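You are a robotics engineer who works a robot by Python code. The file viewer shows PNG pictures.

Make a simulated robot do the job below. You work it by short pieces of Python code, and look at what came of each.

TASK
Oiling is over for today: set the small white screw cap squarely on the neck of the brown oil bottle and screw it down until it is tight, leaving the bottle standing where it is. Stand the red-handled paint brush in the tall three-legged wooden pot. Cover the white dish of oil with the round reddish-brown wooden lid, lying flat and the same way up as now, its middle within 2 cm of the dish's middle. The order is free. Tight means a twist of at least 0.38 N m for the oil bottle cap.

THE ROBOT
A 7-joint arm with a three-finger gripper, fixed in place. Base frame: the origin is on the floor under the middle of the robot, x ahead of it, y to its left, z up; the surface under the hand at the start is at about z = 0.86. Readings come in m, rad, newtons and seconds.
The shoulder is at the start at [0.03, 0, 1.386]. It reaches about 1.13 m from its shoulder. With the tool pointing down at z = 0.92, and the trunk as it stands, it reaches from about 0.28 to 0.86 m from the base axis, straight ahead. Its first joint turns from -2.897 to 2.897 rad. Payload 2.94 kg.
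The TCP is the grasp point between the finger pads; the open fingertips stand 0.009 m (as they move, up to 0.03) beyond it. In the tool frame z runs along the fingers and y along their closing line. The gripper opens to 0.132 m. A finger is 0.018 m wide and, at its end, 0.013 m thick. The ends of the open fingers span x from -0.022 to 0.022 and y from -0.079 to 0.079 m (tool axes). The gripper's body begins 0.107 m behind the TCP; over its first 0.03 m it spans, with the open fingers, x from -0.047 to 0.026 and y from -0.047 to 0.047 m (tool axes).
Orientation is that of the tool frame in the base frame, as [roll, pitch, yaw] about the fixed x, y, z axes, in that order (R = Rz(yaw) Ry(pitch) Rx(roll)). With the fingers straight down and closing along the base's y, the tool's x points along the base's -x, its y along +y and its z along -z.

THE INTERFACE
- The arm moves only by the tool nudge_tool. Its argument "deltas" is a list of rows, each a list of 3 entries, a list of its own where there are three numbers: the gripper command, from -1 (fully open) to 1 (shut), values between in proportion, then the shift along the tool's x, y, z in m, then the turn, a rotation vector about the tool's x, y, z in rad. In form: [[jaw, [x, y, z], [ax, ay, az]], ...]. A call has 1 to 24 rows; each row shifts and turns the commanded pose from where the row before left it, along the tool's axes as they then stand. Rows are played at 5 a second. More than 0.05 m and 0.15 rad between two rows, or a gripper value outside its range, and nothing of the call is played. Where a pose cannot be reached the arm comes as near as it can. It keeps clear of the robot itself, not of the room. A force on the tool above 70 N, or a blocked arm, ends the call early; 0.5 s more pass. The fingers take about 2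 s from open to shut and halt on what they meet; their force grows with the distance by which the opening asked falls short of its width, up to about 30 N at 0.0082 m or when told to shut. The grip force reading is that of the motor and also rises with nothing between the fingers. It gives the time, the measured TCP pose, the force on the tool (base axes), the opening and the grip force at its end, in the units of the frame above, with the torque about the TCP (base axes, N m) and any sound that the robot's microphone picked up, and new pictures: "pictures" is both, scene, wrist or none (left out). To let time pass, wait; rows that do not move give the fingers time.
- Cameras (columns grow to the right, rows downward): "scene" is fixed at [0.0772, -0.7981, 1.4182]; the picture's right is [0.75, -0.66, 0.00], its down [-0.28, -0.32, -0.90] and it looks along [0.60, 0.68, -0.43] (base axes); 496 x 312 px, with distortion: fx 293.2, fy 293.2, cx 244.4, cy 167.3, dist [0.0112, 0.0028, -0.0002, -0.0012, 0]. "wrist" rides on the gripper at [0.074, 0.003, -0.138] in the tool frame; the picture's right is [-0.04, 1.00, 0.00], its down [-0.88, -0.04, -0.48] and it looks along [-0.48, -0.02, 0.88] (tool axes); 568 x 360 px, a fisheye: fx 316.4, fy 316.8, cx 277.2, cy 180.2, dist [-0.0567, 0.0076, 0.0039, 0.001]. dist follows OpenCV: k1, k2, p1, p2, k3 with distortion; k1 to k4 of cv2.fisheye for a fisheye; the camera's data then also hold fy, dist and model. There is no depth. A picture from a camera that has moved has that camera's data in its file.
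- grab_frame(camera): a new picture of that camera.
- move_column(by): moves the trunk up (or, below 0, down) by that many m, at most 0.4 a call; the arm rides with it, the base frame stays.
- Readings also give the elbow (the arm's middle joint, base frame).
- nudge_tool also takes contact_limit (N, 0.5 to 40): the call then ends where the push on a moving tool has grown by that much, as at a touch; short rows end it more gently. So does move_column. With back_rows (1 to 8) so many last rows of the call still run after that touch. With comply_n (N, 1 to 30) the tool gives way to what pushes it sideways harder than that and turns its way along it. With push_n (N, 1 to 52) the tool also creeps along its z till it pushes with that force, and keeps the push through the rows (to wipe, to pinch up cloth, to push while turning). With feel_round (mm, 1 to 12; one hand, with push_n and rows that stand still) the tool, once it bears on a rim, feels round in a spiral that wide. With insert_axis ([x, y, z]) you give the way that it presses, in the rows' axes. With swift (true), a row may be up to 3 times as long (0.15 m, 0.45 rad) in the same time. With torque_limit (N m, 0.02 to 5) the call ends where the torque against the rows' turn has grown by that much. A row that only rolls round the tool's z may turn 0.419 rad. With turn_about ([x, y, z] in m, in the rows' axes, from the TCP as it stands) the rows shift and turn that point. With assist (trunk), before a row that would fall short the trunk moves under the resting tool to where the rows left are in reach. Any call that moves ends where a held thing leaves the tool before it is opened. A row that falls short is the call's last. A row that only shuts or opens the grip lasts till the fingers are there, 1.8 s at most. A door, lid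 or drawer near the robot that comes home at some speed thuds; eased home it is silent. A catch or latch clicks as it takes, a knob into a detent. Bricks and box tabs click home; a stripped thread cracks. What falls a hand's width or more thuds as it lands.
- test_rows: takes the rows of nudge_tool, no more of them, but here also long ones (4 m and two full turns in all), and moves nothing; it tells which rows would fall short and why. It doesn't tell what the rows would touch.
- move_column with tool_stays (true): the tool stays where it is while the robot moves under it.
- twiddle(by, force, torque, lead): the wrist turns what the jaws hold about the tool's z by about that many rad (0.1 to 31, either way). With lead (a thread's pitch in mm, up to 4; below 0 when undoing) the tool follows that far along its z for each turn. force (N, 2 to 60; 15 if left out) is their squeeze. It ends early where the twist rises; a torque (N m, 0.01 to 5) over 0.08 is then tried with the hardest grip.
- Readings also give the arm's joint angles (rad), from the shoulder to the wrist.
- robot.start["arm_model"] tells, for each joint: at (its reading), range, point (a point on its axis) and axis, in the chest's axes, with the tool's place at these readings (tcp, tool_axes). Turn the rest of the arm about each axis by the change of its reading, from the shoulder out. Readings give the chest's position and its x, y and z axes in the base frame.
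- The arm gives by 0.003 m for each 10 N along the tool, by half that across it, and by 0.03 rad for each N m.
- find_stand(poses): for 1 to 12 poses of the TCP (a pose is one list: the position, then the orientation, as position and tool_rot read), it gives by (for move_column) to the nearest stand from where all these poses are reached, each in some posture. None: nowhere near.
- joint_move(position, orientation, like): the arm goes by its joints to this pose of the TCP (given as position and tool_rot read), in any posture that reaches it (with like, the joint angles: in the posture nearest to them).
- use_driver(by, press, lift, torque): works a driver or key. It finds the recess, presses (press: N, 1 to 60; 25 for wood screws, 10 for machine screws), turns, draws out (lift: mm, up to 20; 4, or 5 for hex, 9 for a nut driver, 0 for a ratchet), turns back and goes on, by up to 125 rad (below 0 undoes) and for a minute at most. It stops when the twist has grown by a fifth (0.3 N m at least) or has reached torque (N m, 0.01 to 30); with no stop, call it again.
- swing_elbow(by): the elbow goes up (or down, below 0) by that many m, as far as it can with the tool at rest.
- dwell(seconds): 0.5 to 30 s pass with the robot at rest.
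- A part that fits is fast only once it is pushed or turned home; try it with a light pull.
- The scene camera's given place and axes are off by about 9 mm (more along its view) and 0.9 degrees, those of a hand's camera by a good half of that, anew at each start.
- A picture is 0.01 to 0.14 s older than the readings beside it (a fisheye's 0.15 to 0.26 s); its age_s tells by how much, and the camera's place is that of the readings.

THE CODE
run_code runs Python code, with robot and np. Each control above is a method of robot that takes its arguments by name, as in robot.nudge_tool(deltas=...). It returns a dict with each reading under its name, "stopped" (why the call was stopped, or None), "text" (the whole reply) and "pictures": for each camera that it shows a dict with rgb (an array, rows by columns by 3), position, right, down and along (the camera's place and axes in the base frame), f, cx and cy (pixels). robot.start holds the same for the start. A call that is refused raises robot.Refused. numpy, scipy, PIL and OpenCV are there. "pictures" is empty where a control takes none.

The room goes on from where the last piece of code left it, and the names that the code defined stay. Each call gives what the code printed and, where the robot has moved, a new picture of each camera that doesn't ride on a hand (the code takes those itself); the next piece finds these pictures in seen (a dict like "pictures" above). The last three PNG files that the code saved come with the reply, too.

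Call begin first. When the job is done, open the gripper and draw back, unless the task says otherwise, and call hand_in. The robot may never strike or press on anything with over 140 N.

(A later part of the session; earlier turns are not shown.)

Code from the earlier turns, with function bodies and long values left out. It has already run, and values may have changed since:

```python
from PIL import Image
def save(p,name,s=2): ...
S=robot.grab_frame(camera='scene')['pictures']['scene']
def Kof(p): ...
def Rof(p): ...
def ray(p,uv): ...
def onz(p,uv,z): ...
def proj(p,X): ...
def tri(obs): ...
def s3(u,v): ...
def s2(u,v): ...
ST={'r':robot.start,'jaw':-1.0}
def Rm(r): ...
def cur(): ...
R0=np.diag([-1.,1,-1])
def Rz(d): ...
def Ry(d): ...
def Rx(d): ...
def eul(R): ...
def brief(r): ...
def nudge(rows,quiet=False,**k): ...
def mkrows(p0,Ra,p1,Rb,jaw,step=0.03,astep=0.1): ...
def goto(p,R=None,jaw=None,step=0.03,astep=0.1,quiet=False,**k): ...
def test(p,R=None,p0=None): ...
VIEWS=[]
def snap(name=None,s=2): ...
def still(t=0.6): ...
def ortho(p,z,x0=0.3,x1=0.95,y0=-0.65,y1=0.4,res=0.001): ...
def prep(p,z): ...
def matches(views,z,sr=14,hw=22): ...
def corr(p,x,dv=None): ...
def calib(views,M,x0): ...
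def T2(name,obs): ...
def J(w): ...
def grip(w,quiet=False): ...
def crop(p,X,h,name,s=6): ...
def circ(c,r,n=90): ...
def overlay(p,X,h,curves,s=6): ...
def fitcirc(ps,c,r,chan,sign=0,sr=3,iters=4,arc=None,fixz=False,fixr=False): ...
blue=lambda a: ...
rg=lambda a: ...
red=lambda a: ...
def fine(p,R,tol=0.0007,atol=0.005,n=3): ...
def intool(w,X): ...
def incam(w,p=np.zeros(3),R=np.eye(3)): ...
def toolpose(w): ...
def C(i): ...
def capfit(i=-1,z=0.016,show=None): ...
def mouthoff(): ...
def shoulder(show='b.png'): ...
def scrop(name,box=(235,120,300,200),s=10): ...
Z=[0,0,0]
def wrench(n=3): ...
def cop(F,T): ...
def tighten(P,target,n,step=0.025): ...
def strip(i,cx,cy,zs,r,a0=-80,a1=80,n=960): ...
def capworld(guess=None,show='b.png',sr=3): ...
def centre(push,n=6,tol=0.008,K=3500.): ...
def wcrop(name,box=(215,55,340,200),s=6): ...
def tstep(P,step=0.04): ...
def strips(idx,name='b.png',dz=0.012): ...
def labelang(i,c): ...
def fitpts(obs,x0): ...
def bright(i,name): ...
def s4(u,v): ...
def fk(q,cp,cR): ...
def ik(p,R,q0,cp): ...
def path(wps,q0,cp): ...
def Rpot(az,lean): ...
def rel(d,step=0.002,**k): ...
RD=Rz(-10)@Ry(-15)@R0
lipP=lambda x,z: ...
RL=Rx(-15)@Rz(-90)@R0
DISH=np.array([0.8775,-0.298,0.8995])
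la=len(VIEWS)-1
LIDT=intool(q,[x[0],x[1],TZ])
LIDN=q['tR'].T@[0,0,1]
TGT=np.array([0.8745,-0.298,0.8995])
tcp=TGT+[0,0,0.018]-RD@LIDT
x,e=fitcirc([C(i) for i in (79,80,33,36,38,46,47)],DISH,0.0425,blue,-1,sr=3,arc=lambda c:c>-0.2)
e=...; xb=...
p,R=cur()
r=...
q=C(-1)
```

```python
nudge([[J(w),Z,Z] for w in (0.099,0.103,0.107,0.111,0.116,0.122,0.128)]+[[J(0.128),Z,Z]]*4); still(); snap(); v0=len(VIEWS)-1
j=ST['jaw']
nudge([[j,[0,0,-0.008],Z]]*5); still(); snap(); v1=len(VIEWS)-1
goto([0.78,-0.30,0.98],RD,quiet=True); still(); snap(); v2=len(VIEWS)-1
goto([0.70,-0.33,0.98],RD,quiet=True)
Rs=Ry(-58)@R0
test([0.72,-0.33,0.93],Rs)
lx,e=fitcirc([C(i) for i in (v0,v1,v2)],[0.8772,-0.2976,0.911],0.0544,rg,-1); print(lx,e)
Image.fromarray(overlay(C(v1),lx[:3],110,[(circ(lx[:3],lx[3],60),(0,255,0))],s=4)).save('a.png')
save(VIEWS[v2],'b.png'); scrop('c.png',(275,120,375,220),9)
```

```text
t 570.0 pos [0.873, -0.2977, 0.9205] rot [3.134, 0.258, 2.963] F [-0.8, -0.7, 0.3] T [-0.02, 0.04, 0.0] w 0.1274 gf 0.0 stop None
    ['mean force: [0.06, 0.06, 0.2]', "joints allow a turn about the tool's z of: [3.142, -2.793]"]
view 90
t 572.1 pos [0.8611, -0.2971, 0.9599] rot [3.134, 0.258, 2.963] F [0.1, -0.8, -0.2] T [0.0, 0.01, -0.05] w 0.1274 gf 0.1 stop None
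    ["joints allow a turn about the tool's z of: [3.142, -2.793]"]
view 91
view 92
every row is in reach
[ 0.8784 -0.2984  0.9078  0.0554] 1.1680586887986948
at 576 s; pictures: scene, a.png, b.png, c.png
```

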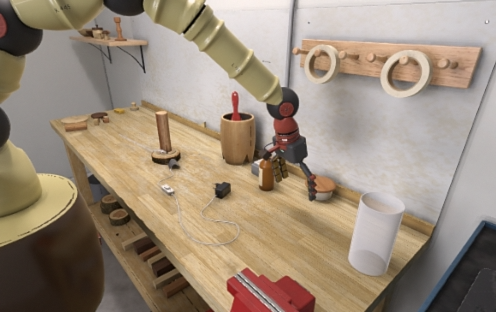

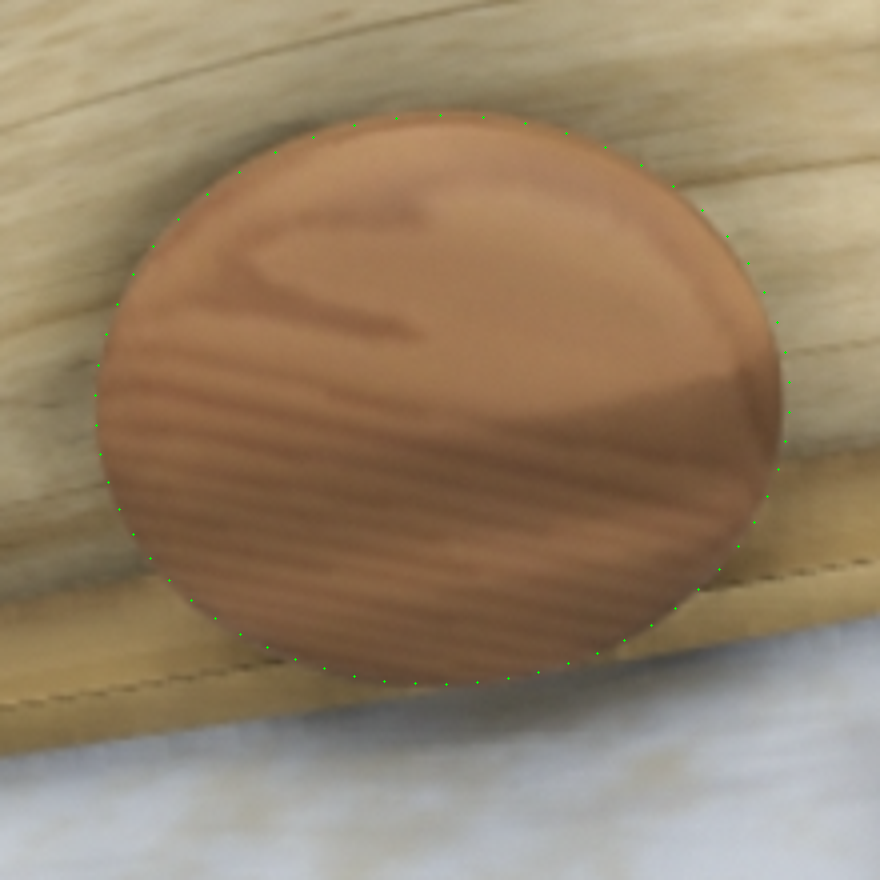

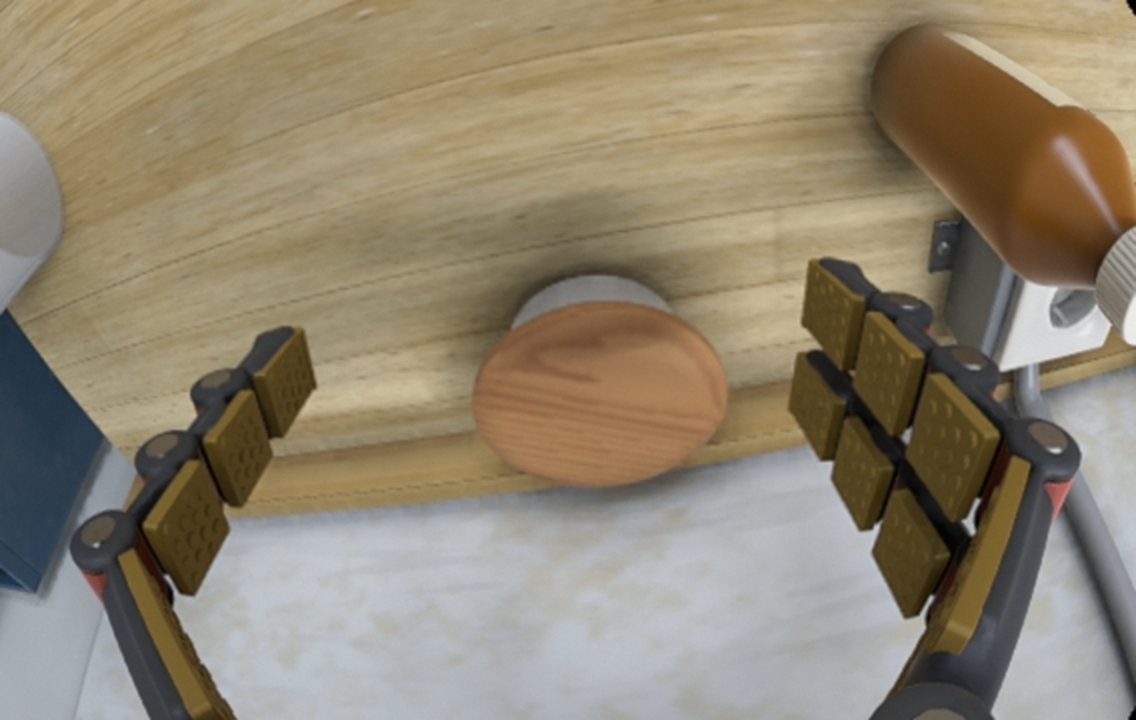

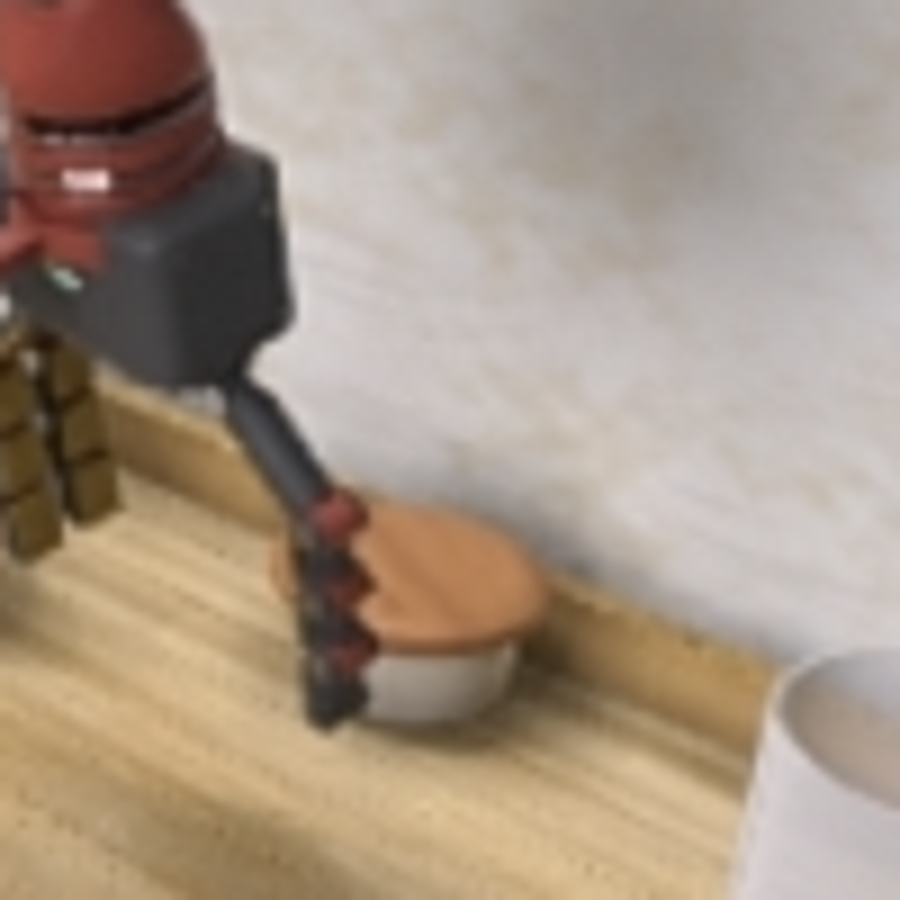

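```python
Rs=Rz(-10)@Ry(-45)@R0
goto([0.76,-0.31,0.935],Rs,astep=0.07,step=0.015); still(); snap()
Image.fromarray(overlay(C(-1),[0.8775,-0.298,0.895],75,[(circ([0.8775,-0.298,0.912],0.053,60),(0,255,0))],s=6)).save('a.png')
goto([0.66,-0.30,1.05],RD,quiet=True,jaw=-1)
goto([0.58,-0.12,1.22],R0); r=still(5); brief(r); snap('b.png')
Sf=robot.grab_frame(camera='scene')['pictures']['scene']
Image.fromarray(np.vstack([np.array(Image.fromarray(p['rgb']).resize((992,624),Image.LANCZOS)) for p in (S,Sf)])).save('c.png')
```

```text
t 577.6 pos [0.7603, -0.3124, 0.9377] rot [3.136, 0.781, 2.964] F [0.3, 0.2, -0.3] T [0.0, 0.06, -0.01] w 0.1274 gf 0.0 stop None
    ["joints allow a turn about the tool's z of: [5.585, -1.92]"]
view 93
t 582.9 pos [0.5789, -0.1176, 1.22] rot [-3.139, -0.002, -3.141] F [0.1, 0.3, -0.7] T [0.02, 0.0, -0.04] w 0.1316 gf 0.1 stop None
    ["joints allow a turn about the tool's z of: [3.142, -2.793]"]
t 587.9 pos [0.579, -0.1175, 1.2201] rot [-3.139, -0.002, -3.141] F [-0.7, 0.3, -0.6] T [0.03, -0.01, 0.03] w 0.1316 gf 0.0 stop None
    ['mean force: [0.06, 0.0, -0.03]']
view 94
at 588 s; pictures: scene, a.png, b.png, c.png
```

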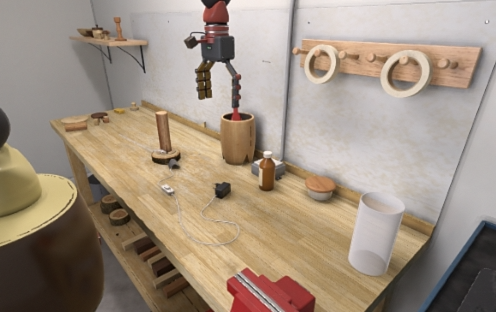

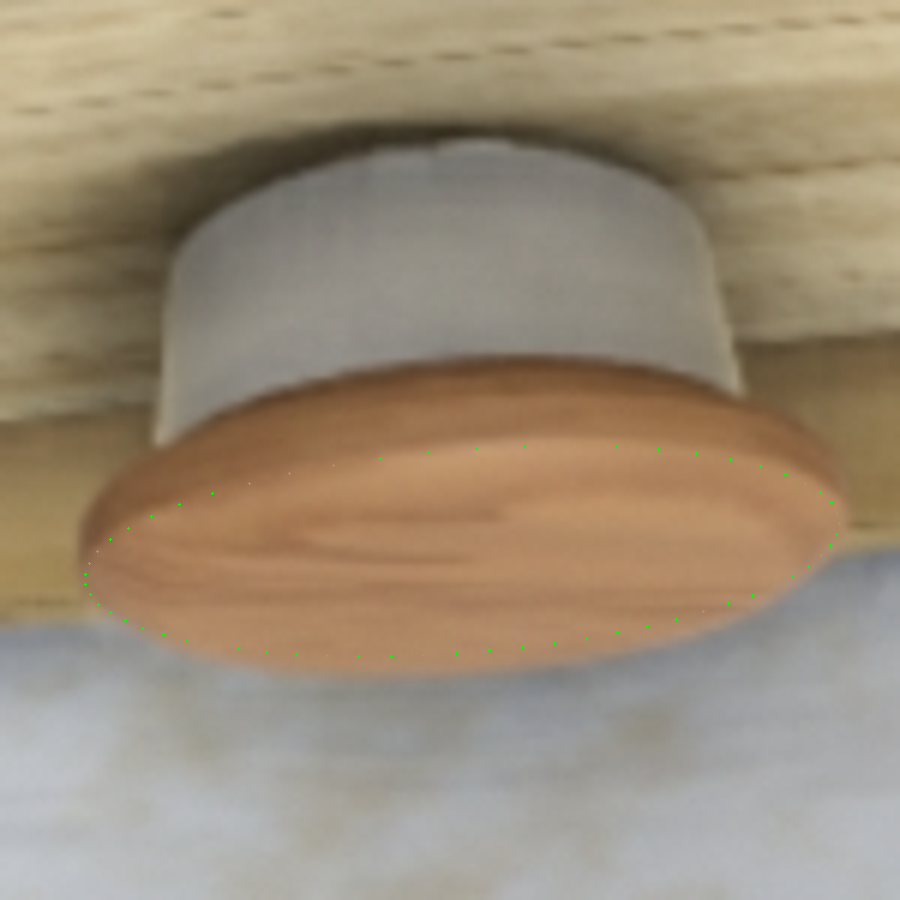

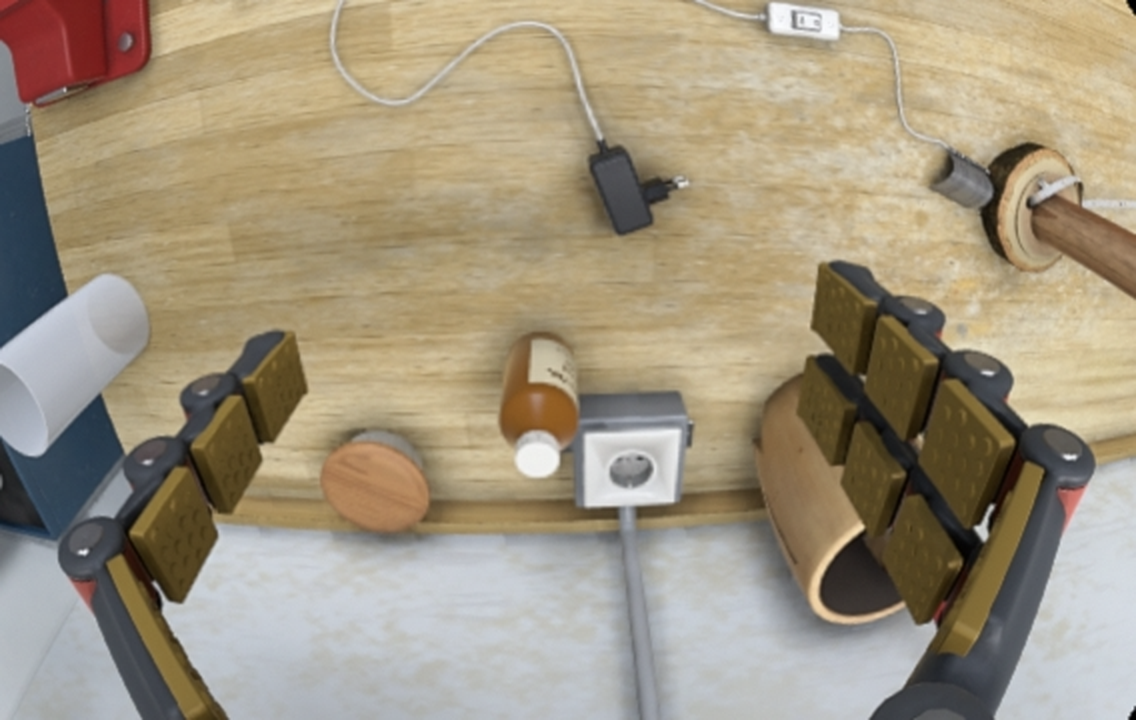

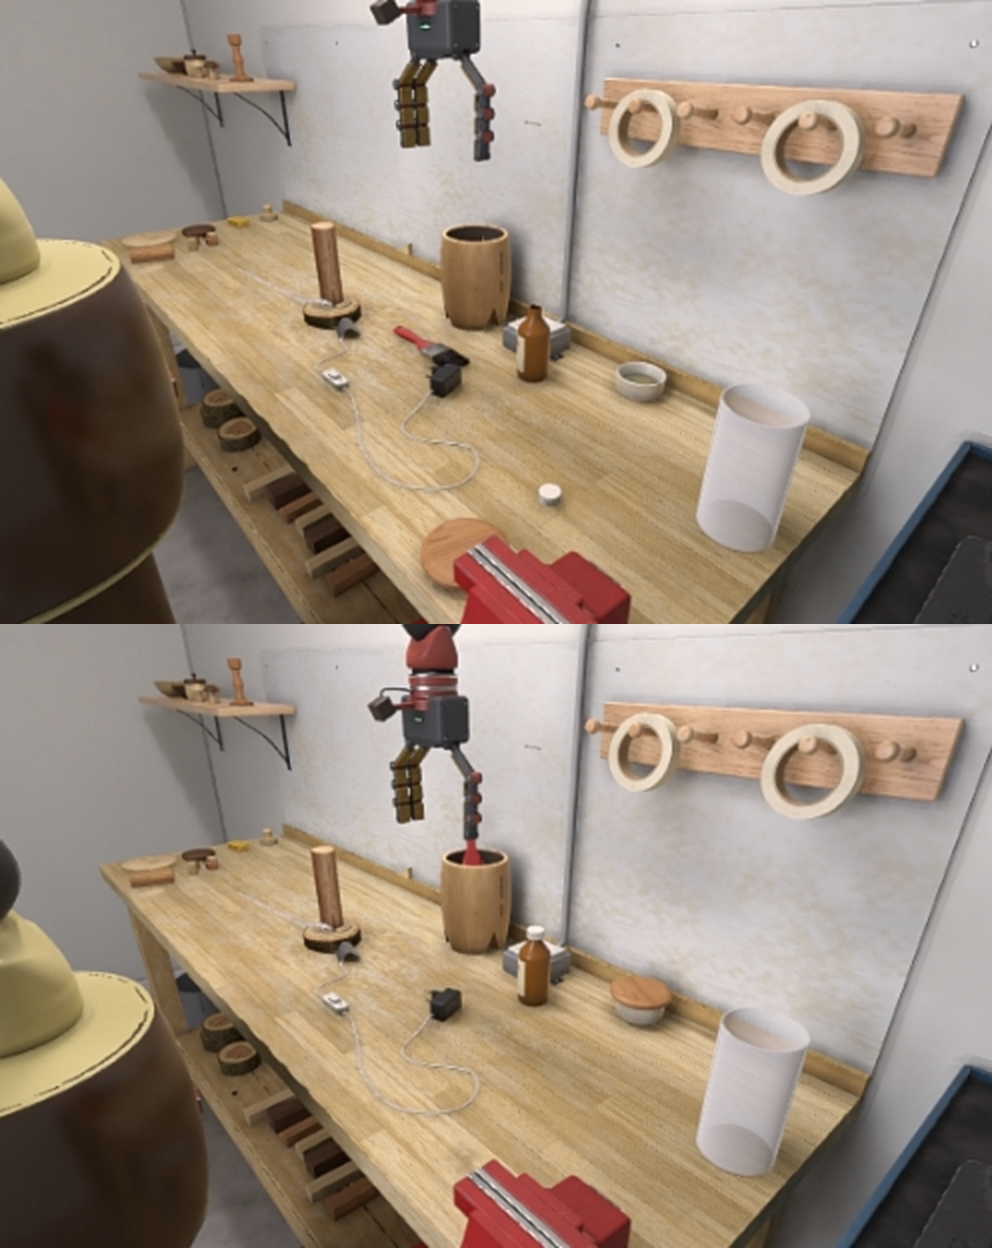

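```python
goto([0.55,0.10,1.27],R0); still(2); snap('b.png')
save(robot.grab_frame(camera='scene')['pictures']['scene'],'c.png',2)
```

```text
t 590.7 pos [0.552, 0.1017, 1.2678] rot [-3.139, -0.002, -3.141] F [0.8, 0.6, -1.1] T [-0.02, -0.01, -0.01] w 0.1316 gf 0.0 stop None
    ["joints allow a turn about the tool's z of: [2.793, -3.142]"]
view 95
at 593 s; pictures: scene, b.png, c.png
```

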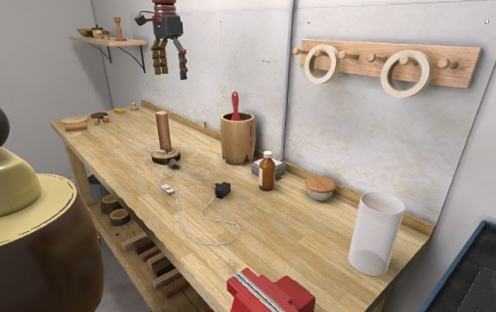

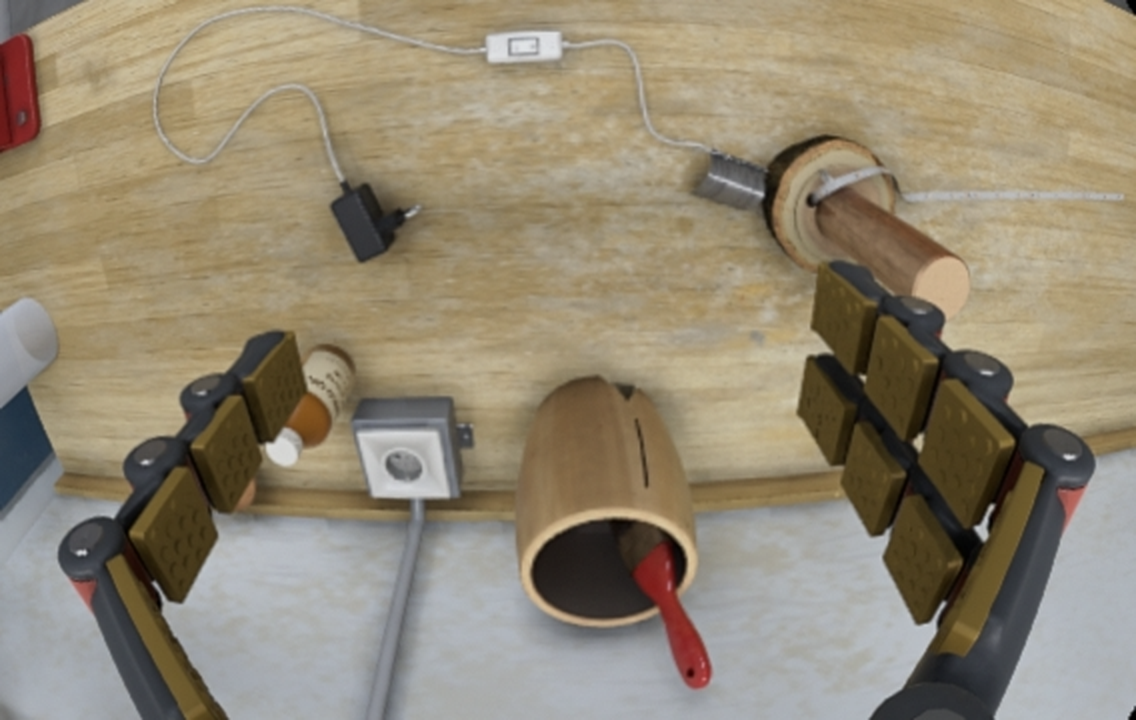

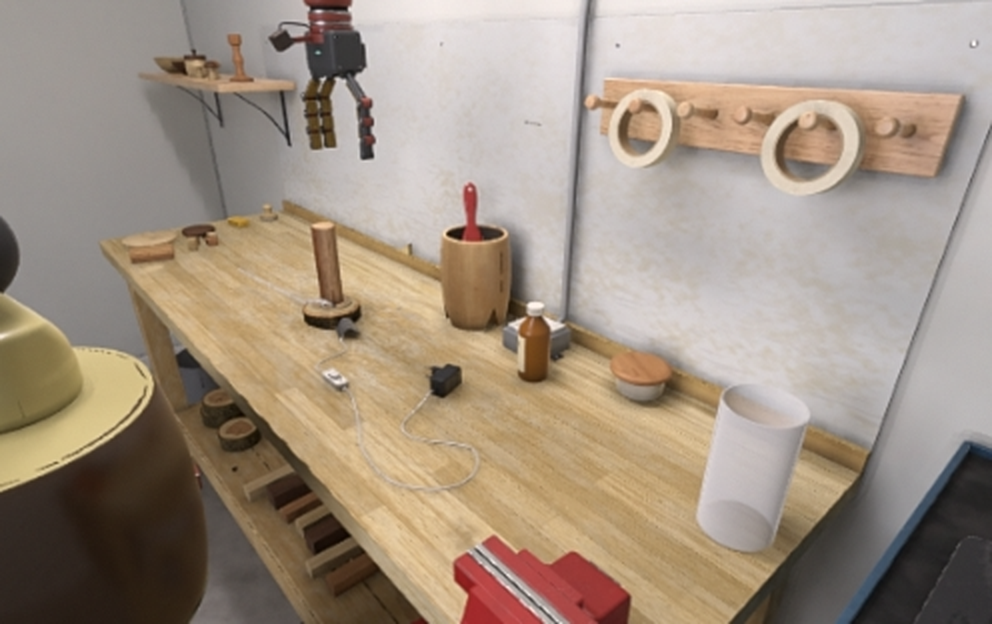

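Request:
hand_in()

```text
Handed in.
```

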